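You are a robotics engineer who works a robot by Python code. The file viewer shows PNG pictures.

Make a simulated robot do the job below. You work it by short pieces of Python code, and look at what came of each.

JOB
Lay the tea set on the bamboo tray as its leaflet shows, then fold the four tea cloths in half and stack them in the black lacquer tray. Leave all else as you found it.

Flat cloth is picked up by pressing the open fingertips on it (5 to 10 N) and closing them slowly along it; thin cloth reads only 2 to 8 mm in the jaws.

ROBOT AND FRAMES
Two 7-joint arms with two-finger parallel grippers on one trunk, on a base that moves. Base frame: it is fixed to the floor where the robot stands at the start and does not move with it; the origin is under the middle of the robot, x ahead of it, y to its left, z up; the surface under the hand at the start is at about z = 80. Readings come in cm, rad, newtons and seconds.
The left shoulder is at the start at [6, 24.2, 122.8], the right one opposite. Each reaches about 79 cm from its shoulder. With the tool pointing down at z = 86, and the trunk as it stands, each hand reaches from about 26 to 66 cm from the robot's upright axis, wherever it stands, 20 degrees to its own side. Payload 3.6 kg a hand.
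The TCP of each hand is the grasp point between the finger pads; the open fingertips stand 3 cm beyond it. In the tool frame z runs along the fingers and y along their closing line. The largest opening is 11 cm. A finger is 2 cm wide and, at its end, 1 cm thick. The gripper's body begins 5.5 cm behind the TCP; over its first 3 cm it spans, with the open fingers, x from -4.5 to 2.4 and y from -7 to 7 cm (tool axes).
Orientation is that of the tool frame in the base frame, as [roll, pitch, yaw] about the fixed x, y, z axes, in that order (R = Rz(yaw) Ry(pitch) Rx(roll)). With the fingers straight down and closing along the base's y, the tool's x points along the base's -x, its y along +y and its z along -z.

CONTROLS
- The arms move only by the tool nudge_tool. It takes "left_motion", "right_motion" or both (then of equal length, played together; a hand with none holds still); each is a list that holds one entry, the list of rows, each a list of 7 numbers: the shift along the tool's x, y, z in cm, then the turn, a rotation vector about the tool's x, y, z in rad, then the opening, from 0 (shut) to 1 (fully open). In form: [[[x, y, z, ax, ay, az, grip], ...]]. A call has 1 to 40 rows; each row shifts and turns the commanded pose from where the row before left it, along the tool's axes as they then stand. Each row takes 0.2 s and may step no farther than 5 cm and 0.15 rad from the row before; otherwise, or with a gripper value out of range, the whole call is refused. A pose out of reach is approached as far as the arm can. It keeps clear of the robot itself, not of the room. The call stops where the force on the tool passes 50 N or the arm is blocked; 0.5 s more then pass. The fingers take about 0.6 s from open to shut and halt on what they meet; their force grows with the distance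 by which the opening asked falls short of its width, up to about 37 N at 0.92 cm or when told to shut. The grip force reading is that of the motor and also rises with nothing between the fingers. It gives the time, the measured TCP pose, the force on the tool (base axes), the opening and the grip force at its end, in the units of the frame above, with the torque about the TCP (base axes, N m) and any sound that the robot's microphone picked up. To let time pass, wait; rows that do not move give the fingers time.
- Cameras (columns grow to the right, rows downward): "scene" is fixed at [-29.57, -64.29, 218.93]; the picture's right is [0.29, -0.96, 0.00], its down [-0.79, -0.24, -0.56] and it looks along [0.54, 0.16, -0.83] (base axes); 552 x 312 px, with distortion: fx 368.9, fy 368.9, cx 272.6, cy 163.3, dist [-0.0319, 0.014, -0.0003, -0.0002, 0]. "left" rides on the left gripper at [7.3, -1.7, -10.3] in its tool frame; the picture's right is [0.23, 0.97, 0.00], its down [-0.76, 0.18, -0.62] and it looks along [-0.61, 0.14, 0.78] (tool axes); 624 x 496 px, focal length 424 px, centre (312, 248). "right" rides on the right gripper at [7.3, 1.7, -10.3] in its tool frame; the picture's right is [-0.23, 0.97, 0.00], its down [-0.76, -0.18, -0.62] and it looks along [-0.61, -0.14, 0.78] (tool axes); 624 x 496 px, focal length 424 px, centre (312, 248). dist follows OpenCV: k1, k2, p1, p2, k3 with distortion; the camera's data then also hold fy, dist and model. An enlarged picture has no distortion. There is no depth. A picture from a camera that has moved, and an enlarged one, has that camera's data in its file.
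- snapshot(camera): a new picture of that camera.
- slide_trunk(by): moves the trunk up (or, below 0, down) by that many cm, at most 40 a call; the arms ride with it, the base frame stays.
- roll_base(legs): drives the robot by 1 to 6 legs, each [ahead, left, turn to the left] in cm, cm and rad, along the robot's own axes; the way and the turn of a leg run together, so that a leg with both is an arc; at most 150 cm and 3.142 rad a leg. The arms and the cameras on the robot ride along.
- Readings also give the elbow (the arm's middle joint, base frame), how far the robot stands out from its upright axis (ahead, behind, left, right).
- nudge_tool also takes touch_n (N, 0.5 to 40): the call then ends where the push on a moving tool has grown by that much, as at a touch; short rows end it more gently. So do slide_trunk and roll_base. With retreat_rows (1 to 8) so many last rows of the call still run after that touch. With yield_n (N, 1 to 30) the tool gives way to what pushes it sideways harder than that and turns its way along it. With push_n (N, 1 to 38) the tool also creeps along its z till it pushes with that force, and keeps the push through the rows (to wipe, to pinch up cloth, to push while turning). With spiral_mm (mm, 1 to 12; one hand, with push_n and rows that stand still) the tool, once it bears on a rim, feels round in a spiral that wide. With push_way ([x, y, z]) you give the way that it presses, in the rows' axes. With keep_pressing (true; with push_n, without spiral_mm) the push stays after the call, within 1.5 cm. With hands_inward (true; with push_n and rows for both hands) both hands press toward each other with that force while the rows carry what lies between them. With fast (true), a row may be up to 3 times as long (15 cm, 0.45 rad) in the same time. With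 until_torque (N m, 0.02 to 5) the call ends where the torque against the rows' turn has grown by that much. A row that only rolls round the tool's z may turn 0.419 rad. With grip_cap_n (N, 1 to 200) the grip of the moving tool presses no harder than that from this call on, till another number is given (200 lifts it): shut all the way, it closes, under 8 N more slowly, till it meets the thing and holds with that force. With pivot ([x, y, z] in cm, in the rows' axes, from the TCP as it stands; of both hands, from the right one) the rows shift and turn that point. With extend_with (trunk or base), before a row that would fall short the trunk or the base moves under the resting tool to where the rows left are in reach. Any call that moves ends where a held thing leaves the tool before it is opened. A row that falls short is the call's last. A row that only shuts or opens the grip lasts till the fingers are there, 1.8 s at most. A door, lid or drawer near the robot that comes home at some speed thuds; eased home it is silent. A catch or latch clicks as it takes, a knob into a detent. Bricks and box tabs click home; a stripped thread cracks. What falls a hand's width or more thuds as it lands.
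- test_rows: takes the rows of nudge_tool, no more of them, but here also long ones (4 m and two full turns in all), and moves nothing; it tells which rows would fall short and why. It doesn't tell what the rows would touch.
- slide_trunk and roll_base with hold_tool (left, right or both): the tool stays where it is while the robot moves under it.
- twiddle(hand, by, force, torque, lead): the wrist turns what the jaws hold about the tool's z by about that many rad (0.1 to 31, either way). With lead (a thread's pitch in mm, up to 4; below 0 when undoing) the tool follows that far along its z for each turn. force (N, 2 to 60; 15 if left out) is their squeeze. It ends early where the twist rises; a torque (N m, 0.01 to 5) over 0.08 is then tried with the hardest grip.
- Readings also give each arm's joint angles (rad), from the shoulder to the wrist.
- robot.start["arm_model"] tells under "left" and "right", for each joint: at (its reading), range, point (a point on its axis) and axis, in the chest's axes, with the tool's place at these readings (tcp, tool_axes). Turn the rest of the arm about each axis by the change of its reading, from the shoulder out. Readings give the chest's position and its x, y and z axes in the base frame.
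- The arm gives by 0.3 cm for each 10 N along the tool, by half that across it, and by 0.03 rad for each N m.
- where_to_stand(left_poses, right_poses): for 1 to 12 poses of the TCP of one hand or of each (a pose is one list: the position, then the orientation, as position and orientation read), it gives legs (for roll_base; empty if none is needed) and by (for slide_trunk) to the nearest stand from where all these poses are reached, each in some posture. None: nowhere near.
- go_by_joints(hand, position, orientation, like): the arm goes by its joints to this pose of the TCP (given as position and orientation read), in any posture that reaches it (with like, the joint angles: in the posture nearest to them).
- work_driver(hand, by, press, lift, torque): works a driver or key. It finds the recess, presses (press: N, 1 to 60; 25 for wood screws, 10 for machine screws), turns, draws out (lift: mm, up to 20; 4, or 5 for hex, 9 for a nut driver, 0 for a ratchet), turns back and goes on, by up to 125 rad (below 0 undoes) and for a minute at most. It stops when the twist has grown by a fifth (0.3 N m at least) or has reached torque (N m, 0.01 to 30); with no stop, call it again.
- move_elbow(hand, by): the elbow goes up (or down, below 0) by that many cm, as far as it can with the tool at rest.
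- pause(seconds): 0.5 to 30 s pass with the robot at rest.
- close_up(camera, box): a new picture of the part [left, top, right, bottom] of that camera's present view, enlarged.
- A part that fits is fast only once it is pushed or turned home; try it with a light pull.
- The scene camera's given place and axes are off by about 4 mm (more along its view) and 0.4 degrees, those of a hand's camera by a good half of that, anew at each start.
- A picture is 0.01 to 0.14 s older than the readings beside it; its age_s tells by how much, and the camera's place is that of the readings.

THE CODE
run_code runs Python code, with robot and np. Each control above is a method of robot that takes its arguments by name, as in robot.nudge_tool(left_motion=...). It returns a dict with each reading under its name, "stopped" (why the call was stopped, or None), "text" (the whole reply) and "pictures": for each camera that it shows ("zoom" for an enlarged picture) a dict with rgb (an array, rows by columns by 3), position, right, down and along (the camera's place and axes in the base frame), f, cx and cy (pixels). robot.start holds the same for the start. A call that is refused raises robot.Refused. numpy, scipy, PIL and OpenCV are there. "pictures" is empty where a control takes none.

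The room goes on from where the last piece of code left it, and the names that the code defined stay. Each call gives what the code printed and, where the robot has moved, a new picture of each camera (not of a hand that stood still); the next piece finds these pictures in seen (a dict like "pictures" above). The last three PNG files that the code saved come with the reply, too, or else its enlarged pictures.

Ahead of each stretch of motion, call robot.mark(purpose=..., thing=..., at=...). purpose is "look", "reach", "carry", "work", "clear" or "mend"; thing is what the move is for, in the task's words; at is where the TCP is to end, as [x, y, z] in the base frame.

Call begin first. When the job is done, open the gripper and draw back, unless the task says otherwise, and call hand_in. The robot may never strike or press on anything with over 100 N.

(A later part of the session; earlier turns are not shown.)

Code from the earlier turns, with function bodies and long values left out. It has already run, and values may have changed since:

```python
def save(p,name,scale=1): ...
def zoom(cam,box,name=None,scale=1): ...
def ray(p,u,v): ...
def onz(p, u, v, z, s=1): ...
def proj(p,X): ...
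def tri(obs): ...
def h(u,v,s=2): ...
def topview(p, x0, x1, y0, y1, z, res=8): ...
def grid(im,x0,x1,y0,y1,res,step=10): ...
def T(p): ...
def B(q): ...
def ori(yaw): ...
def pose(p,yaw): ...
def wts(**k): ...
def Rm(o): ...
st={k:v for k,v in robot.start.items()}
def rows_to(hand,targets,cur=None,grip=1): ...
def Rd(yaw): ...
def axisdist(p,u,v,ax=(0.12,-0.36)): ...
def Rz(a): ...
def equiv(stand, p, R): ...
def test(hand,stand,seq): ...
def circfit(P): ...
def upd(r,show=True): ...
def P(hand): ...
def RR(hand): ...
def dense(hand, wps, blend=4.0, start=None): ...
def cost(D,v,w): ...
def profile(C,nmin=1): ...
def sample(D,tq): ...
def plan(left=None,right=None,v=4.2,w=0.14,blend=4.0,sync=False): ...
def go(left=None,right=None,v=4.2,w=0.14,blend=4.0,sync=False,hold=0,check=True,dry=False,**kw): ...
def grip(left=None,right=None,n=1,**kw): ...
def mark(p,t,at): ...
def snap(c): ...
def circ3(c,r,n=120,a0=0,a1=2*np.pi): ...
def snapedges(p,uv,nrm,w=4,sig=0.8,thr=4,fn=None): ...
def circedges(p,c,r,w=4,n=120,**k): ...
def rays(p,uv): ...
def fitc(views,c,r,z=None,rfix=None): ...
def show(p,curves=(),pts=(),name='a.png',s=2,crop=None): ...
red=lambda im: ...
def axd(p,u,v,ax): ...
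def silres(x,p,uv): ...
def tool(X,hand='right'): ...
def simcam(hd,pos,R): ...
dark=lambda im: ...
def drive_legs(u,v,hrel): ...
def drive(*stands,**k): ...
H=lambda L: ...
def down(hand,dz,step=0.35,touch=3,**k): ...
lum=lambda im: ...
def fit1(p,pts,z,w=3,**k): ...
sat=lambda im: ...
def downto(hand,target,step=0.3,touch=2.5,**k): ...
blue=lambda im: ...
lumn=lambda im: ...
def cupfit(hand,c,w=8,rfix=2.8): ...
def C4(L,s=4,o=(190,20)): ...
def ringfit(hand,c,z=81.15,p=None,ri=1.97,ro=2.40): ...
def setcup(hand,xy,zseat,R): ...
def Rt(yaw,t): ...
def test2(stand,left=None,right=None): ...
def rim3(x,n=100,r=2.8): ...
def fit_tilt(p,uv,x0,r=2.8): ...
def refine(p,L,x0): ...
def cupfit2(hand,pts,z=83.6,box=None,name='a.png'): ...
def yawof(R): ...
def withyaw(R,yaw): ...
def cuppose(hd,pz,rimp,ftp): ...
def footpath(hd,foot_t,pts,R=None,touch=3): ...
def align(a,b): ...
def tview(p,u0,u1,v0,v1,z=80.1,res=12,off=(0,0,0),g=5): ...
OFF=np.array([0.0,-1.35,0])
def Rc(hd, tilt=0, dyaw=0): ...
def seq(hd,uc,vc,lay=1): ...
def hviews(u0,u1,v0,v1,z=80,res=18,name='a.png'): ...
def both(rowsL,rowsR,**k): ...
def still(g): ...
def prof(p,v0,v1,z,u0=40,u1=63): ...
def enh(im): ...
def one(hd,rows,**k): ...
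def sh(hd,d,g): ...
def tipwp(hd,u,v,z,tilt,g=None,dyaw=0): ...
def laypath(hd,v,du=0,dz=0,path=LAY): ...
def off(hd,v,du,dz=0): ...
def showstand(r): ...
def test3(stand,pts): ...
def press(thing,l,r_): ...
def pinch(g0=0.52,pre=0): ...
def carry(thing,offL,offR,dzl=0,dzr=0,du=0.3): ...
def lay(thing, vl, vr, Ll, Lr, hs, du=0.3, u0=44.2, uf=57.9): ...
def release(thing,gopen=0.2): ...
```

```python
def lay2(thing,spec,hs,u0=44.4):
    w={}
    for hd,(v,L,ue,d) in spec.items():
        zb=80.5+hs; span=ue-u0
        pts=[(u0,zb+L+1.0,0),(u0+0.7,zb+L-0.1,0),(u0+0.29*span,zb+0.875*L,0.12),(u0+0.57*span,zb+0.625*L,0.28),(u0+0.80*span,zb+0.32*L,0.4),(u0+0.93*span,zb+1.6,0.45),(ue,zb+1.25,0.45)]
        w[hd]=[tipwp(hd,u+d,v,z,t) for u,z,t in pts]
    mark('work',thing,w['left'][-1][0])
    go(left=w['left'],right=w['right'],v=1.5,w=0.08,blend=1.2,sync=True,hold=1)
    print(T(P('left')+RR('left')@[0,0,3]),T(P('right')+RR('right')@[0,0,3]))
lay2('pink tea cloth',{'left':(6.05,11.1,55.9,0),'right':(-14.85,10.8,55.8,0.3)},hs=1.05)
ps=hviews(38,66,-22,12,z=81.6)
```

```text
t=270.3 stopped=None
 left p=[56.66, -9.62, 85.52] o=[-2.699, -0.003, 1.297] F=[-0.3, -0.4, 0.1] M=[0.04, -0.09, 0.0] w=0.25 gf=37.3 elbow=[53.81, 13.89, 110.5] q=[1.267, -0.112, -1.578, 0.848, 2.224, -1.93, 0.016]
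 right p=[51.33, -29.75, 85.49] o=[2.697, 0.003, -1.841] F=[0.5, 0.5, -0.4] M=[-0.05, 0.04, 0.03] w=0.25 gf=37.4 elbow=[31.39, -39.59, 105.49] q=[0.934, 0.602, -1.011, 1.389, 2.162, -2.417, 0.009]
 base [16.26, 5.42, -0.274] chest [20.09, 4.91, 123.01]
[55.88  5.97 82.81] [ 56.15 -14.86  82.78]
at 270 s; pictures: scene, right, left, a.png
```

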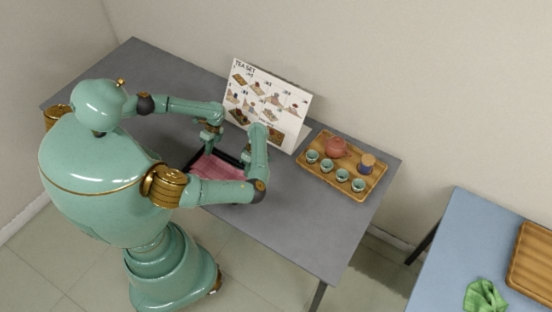

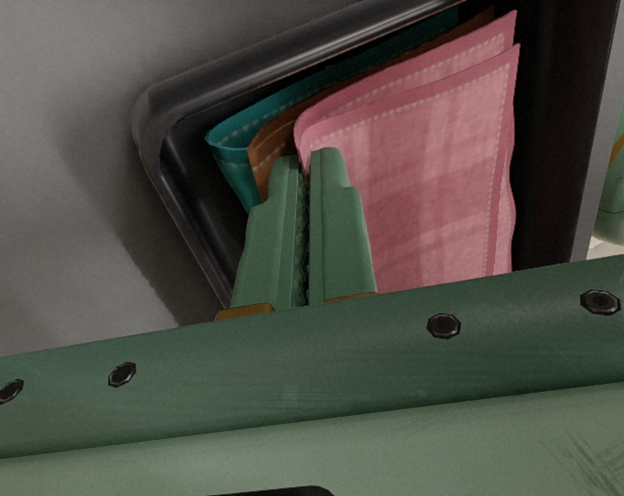

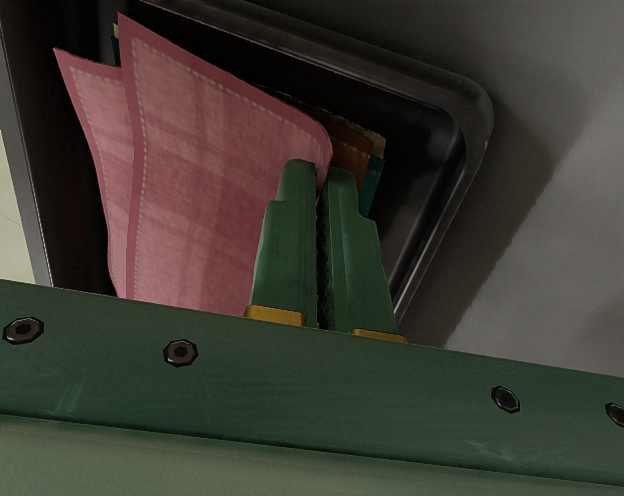

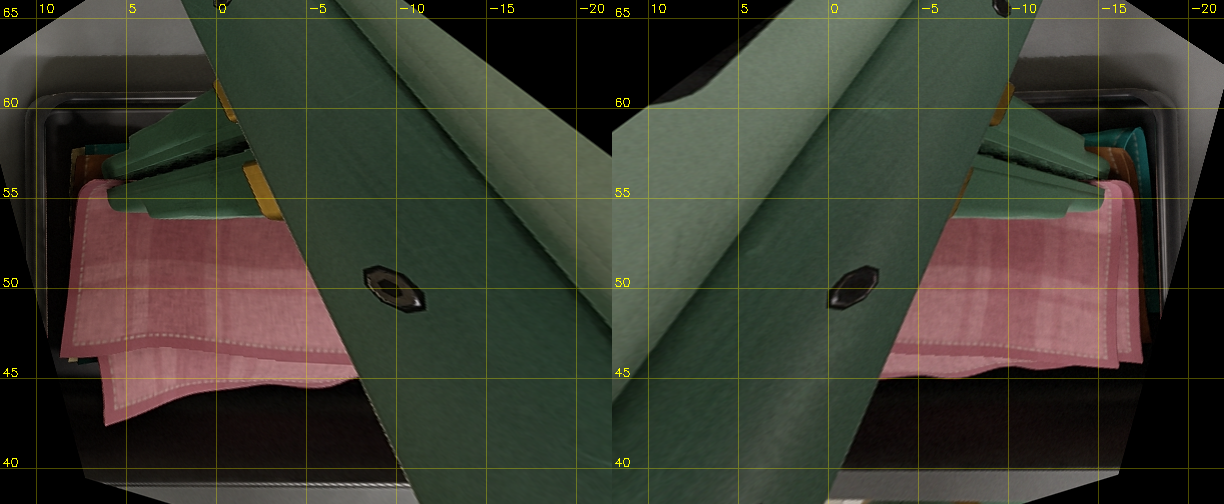

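```python
zl=zoom('left',[30,0,200,135]); zs=zoom('scene',[182,150,230,186])
print(OFF, T(ps['left']['position']))
```

```text
[ 0.   -1.35  0.  ] [60.15 13.31 95.51]
at 270 s; pictures: 499_zoom.png, 500_zoom.png
```

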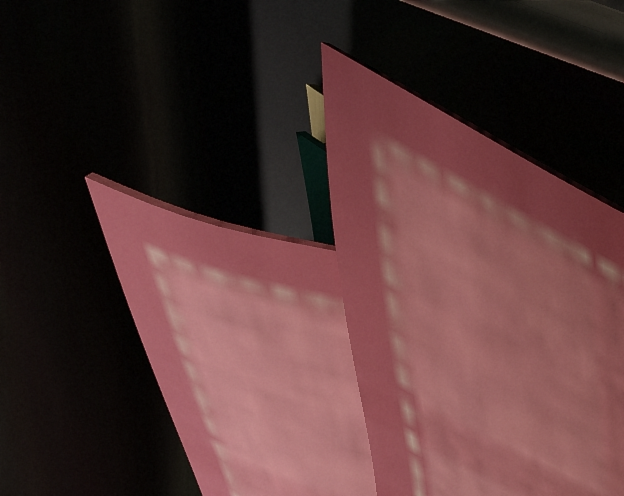

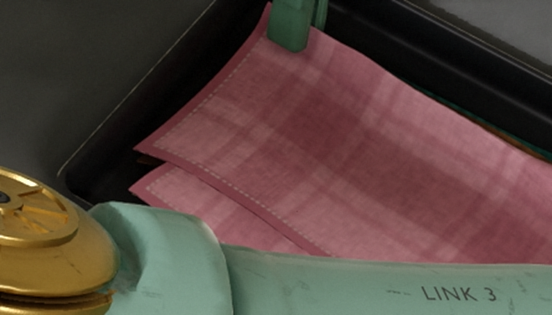

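```python
print(type(zl), zl.keys() if hasattr(zl,'keys') else None)
zs2=dict(zs); zs2['position']=np.array(zs['position'])+OFF
for nm,a,b in [('bottom',(86,177),(129,189)),('top',(321,43),(134,149))]:
    for q in (zs,zs2):
        X,res=tri([(zl,*a),(q,*b)]); print(nm,T(X),np.round(res,2))
```

```text
<class 'dict'> dict_keys(['position', 'right', 'down', 'along', 'f', 'cx', 'cy', 'age_s', 'rgb'])
bottom [43.88  7.57 83.28] [0.8 0.8]
bottom [44.08  7.01 83.02] [0.17 0.17]
top [46.28  9.49 82.31] [0.78 0.78]
top [46.5   8.95 82.04] [0.16 0.16]
at 270 s; pictures: none, as the robot has not moved
```

```python
tp={hd:T(P(hd)+RR(hd)@[0,0,3]) for hd in('left','right')}
mark('clear','pink tea cloth',B([57.5,tp['left'][1],91]))
both([still(0.2)],[still(0.2)])
w={hd:[tipwp(hd,t[0]+1.6,t[1],t[2]+1.6,0.45,0.2),tipwp(hd,t[0]+2.2,t[1],t[2]+5.5,0.25,0.25)] for hd,t in tp.items()}
go(left=w['left'],right=w['right'],v=2.4,w=0.12,blend=1.5,sync=True)
ps=hviews(38,66,-22,12,z=81.7)
```

```text
t=271.1 stopped=None
 left p=[56.71, -9.52, 85.55] o=[-2.691, 0.002, 1.296] F=[-0.3, 0.0, -0.2] M=[0.0, -0.04, 0.02] w=2.24 gf=0.0 elbow=[53.78, 13.99, 110.4] q=[1.267, -0.11, -1.574, 0.845, 2.231, -1.936, 0.01]
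 right p=[51.31, -29.72, 85.49] o=[2.69, 0.0, -1.841] F=[0.3, 0.1, -0.1] M=[0.0, 0.06, 0.02] w=2.24 gf=0.0 elbow=[31.51, -39.52, 105.6] q=[0.939, 0.599, -1.019, 1.382, 2.173, -2.423, 0.016]
 base [16.26, 5.42, -0.274] chest [20.1, 4.9, 123.01]
t=272.3 stopped=None
 left p=[58.23, -10.08, 91.23] o=[-2.895, -0.005, 1.304] F=[-0.5, -0.3, 0.0] M=[0.03, -0.07, 0.0] w=2.64 gf=0.1 elbow=[56.4, 16.59, 114.0] q=[1.395, -0.007, -1.583, 1.152, 2.135, -1.876, 0.195]
 right p=[52.91, -30.27, 91.2] o=[2.895, 0.0, -1.843] F=[0.9, 0.3, -0.2] M=[-0.03, 0.11, 0.02] w=2.79 gf=0.0 elbow=[30.28, -41.7, 107.5] q=[0.972, 0.689, -0.953, 1.616, 2.126, -2.4, 0.098]
 base [16.26, 5.42, -0.274] chest [20.09, 4.9, 123.08]
at 272 s; pictures: scene, right, left, a.png
```

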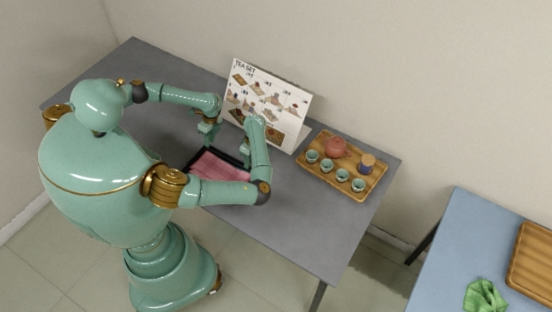

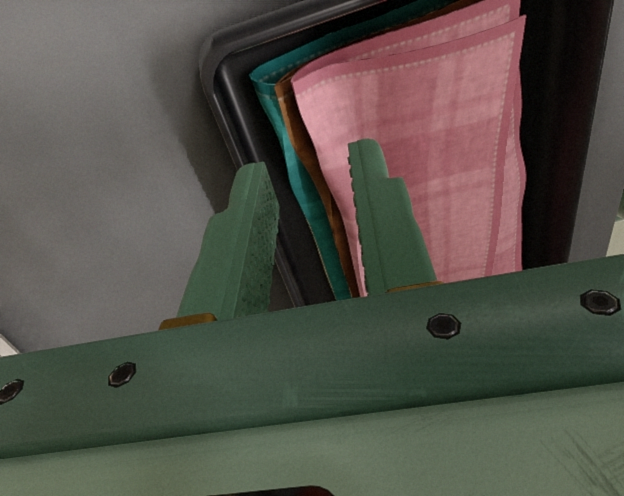

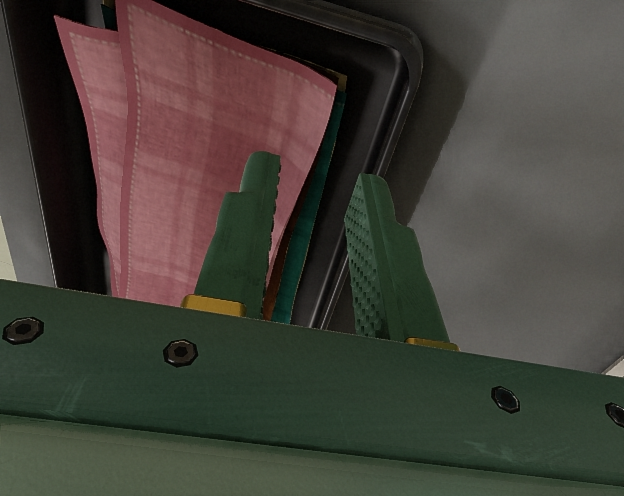

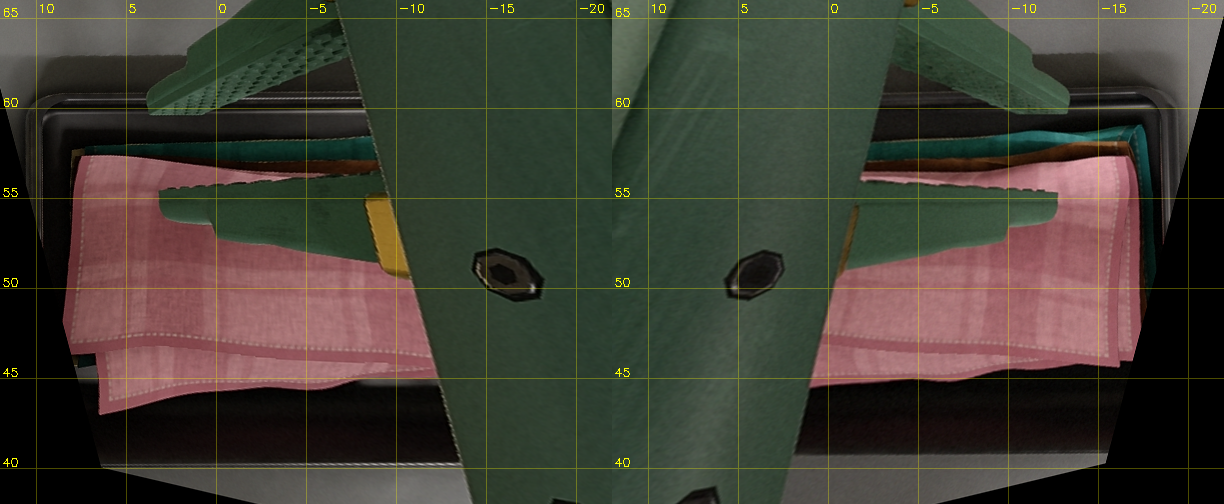

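```python
zs=zoom('scene',[182,142,254,192]); zl=zoom('left',[30,0,200,135]); zl2=zoom('left',[240,30,400,160])
```

```text
at 272 s; pictures: 507_zoom.png, 508_zoom.png, 509_zoom.png
```

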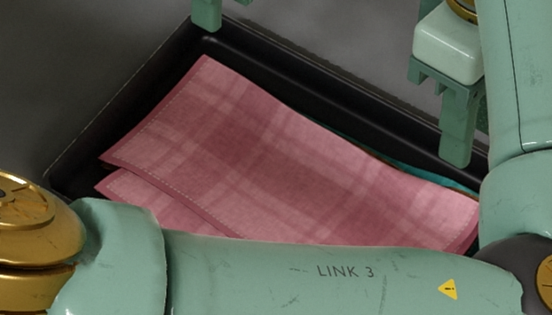

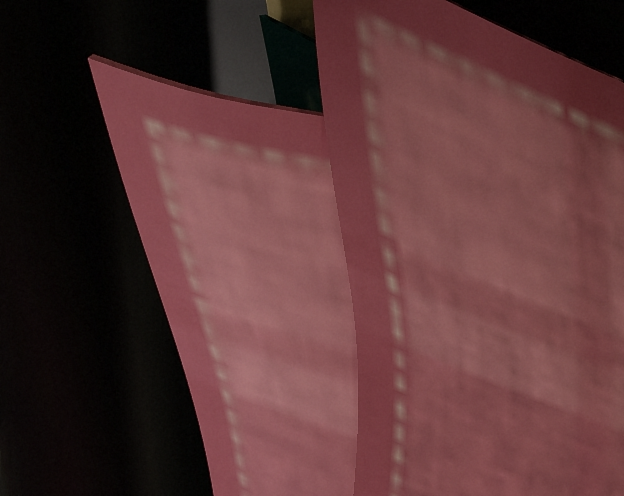

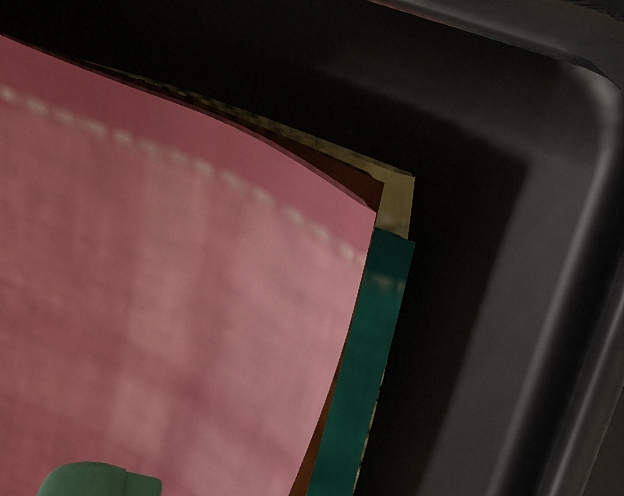

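```python
def so(z): 
    q=dict(z); q['position']=np.array(z['position'])+OFF; return q
q=so(zs)
X,res=tri([(zl,89,57),(q,93,186)]); print('bottom L',T(X),res)
X,res=tri([(zl2,377,212),(q,205,54)]); print('fold L',T(X),res)
print('top L', [T(onz(q,98,158,z)) for z in (82,82.5)])
X,res=tri([(ps['right'],526,16),(q,0,0)])
for px in [(526,16),(521,0),(292,80)]: print(px,[T(onz(ps['right'],*px,z)) for z in (81.7,82.5)])
print('fold R scene',[T(onz(q,481,203,z)) for z in (81.7,82.5)])
# fold silhouette as seen by the scene camera and hand cameras
for px in [(240,75),(280,100),(320,123),(360,152),(400,170),(440,186)]: print(px,[T(onz(q,*px,z)) for z in (82,83)])
a=tview(q,40,62,-21,12,82,18); b=tview(ps['left'],40,62,-21,12,82,18); c=tview(ps['right'],40,62,-21,12,82,18)
save(np.concatenate([a,b,c],1),'b.png')
```

```text
bottom L [44.05  7.1  83.09] [np.float64(0.1868699582049391), np.float64(0.1868699582049351)]
fold L [57.42  7.87 82.81] [np.float64(0.10763830125014044), np.float64(0.10763830125013081)]
top L [array([46.43,  9.13, 82.  ]), array([46.22,  8.83, 82.5 ])]
(526, 16) [array([ 45.6 , -16.09,  81.7 ]), array([ 46.18, -16.34,  82.5 ])]
(521, 0) [array([ 45.92, -16.86,  81.7 ]), array([ 46.48, -17.08,  82.5 ])]
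(292, 80) [array([ 57.29, -16.59,  81.7 ]), array([ 57.4 , -16.82,  82.5 ])]
fold R scene [array([ 58.04, -15.86,  81.7 ]), array([ 57.64, -16.18,  82.5 ])]
(240, 75) [array([57.61,  5.07, 82.  ]), array([57.11,  4.52, 83.  ])]
(280, 100) [array([57.39,  1.27, 82.  ]), array([56.89,  0.74, 83.  ])]
(320, 123) [array([57.32, -2.38, 82.  ]), array([56.82, -2.88, 83.  ])]
(360, 152) [array([56.83, -6.28, 82.  ]), array([56.33, -6.75, 83.  ])]
(400, 170) [array([57.1 , -9.58, 82.  ]), array([ 56.6 , -10.03,  83.  ])]
(440, 186) [array([ 57.51, -12.74,  82.  ]), array([ 57.01, -13.17,  83.  ])]
at 272 s; pictures: b.png
```

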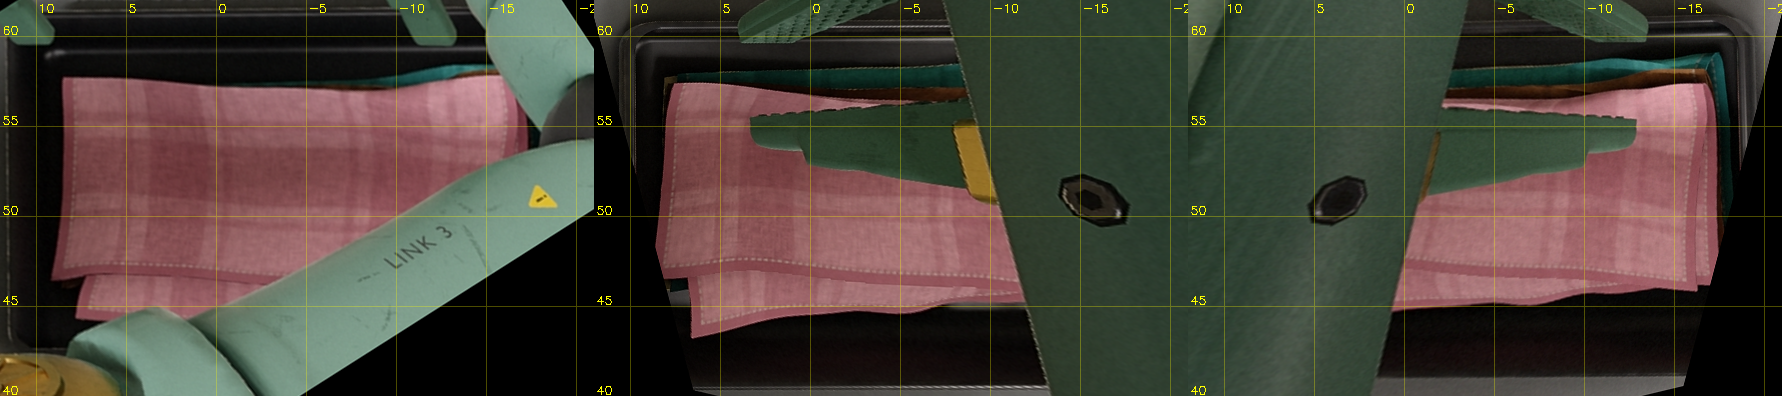

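```python
eL=B([49,14,103]); eR=B([49,-22,103])
mark('clear','tea cloths',eL)
r=go(left=[(eL,Rc('left'),1.0)],right=[(eR,Rc('right'),1.0)],v=3.0,w=0.12,sync=True,hold=1)
zoom('scene',[176,140,266,210]); zoom('scene',[296,126,390,204])
ps=hviews(36,68,-24,14,z=82,res=16)
```

```text
t=274.5 stopped=None
 left p=[51.03, 0.36, 102.94] o=[-3.138, 0.003, 1.299] F=[-0.6, -0.2, 0.0] M=[0.01, -0.09, 0.0] w=11.0 gf=0.0 elbow=[59.79, 28.0, 123.29] q=[1.7, 0.377, -1.618, 2.082, 2.149, -1.843, 0.719]
 right p=[41.34, -34.29, 103.0] o=[3.137, 0.0, -1.845] F=[0.3, -0.1, -0.2] M=[0.03, 0.04, 0.0] w=10.98 gf=0.1 elbow=[17.4, -49.41, 116.3] q=[0.929, 1.243, -0.754, 2.288, 2.264, -2.238, 0.171]
 base [16.26, 5.42, -0.274] chest [20.08, 4.91, 123.07]
at 274 s; pictures: scene, right, left, a.png
```

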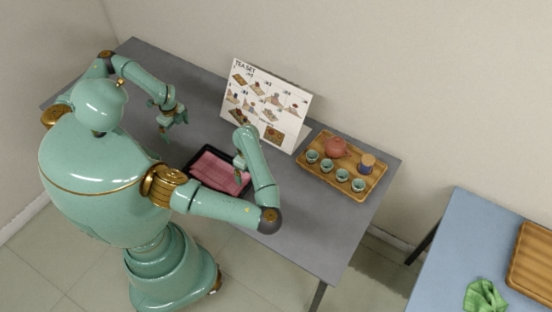

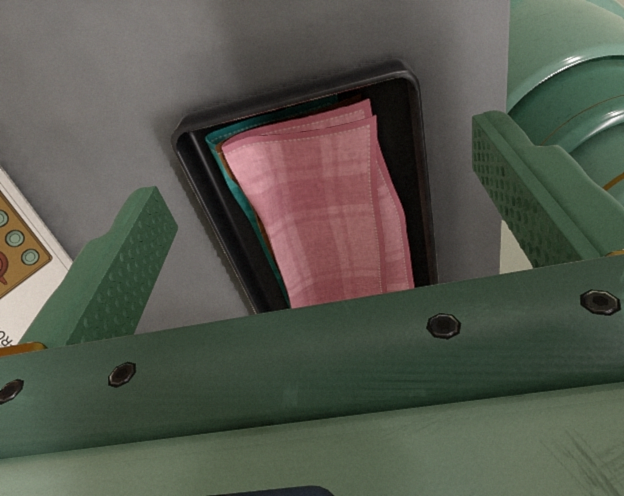

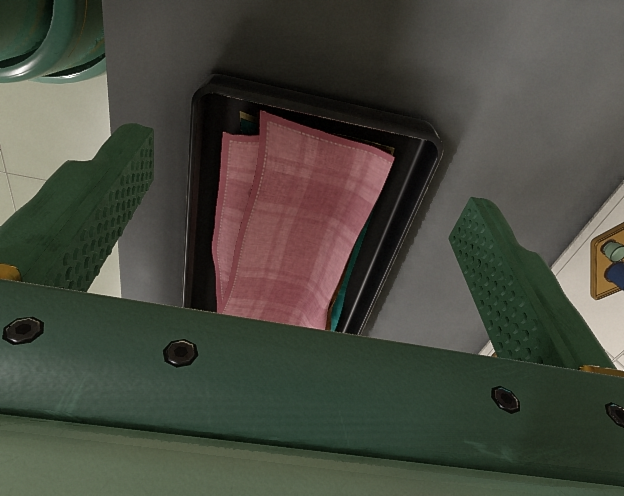

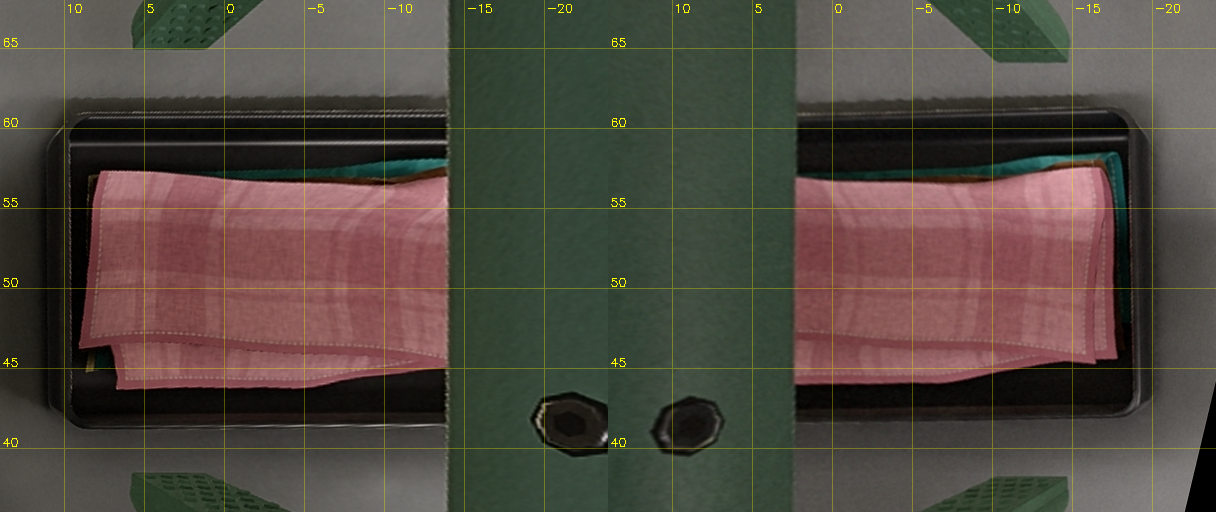

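```python
zoom('scene',[296,126,390,204]); zoom('scene',[215,55,320,160]); zoom('scene',[176,140,266,210])
```

```text
at 274 s; pictures: 517_zoom.png, 518_zoom.png, 519_zoom.png
```

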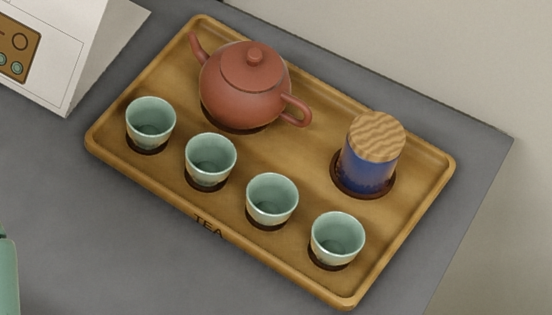

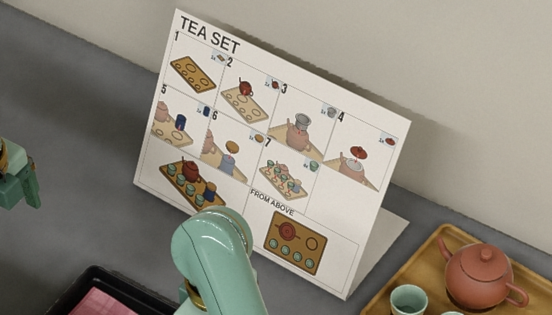

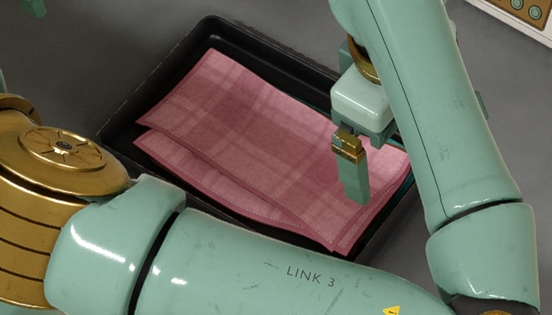

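Request:
hand_in()

```text
Handed in.
```

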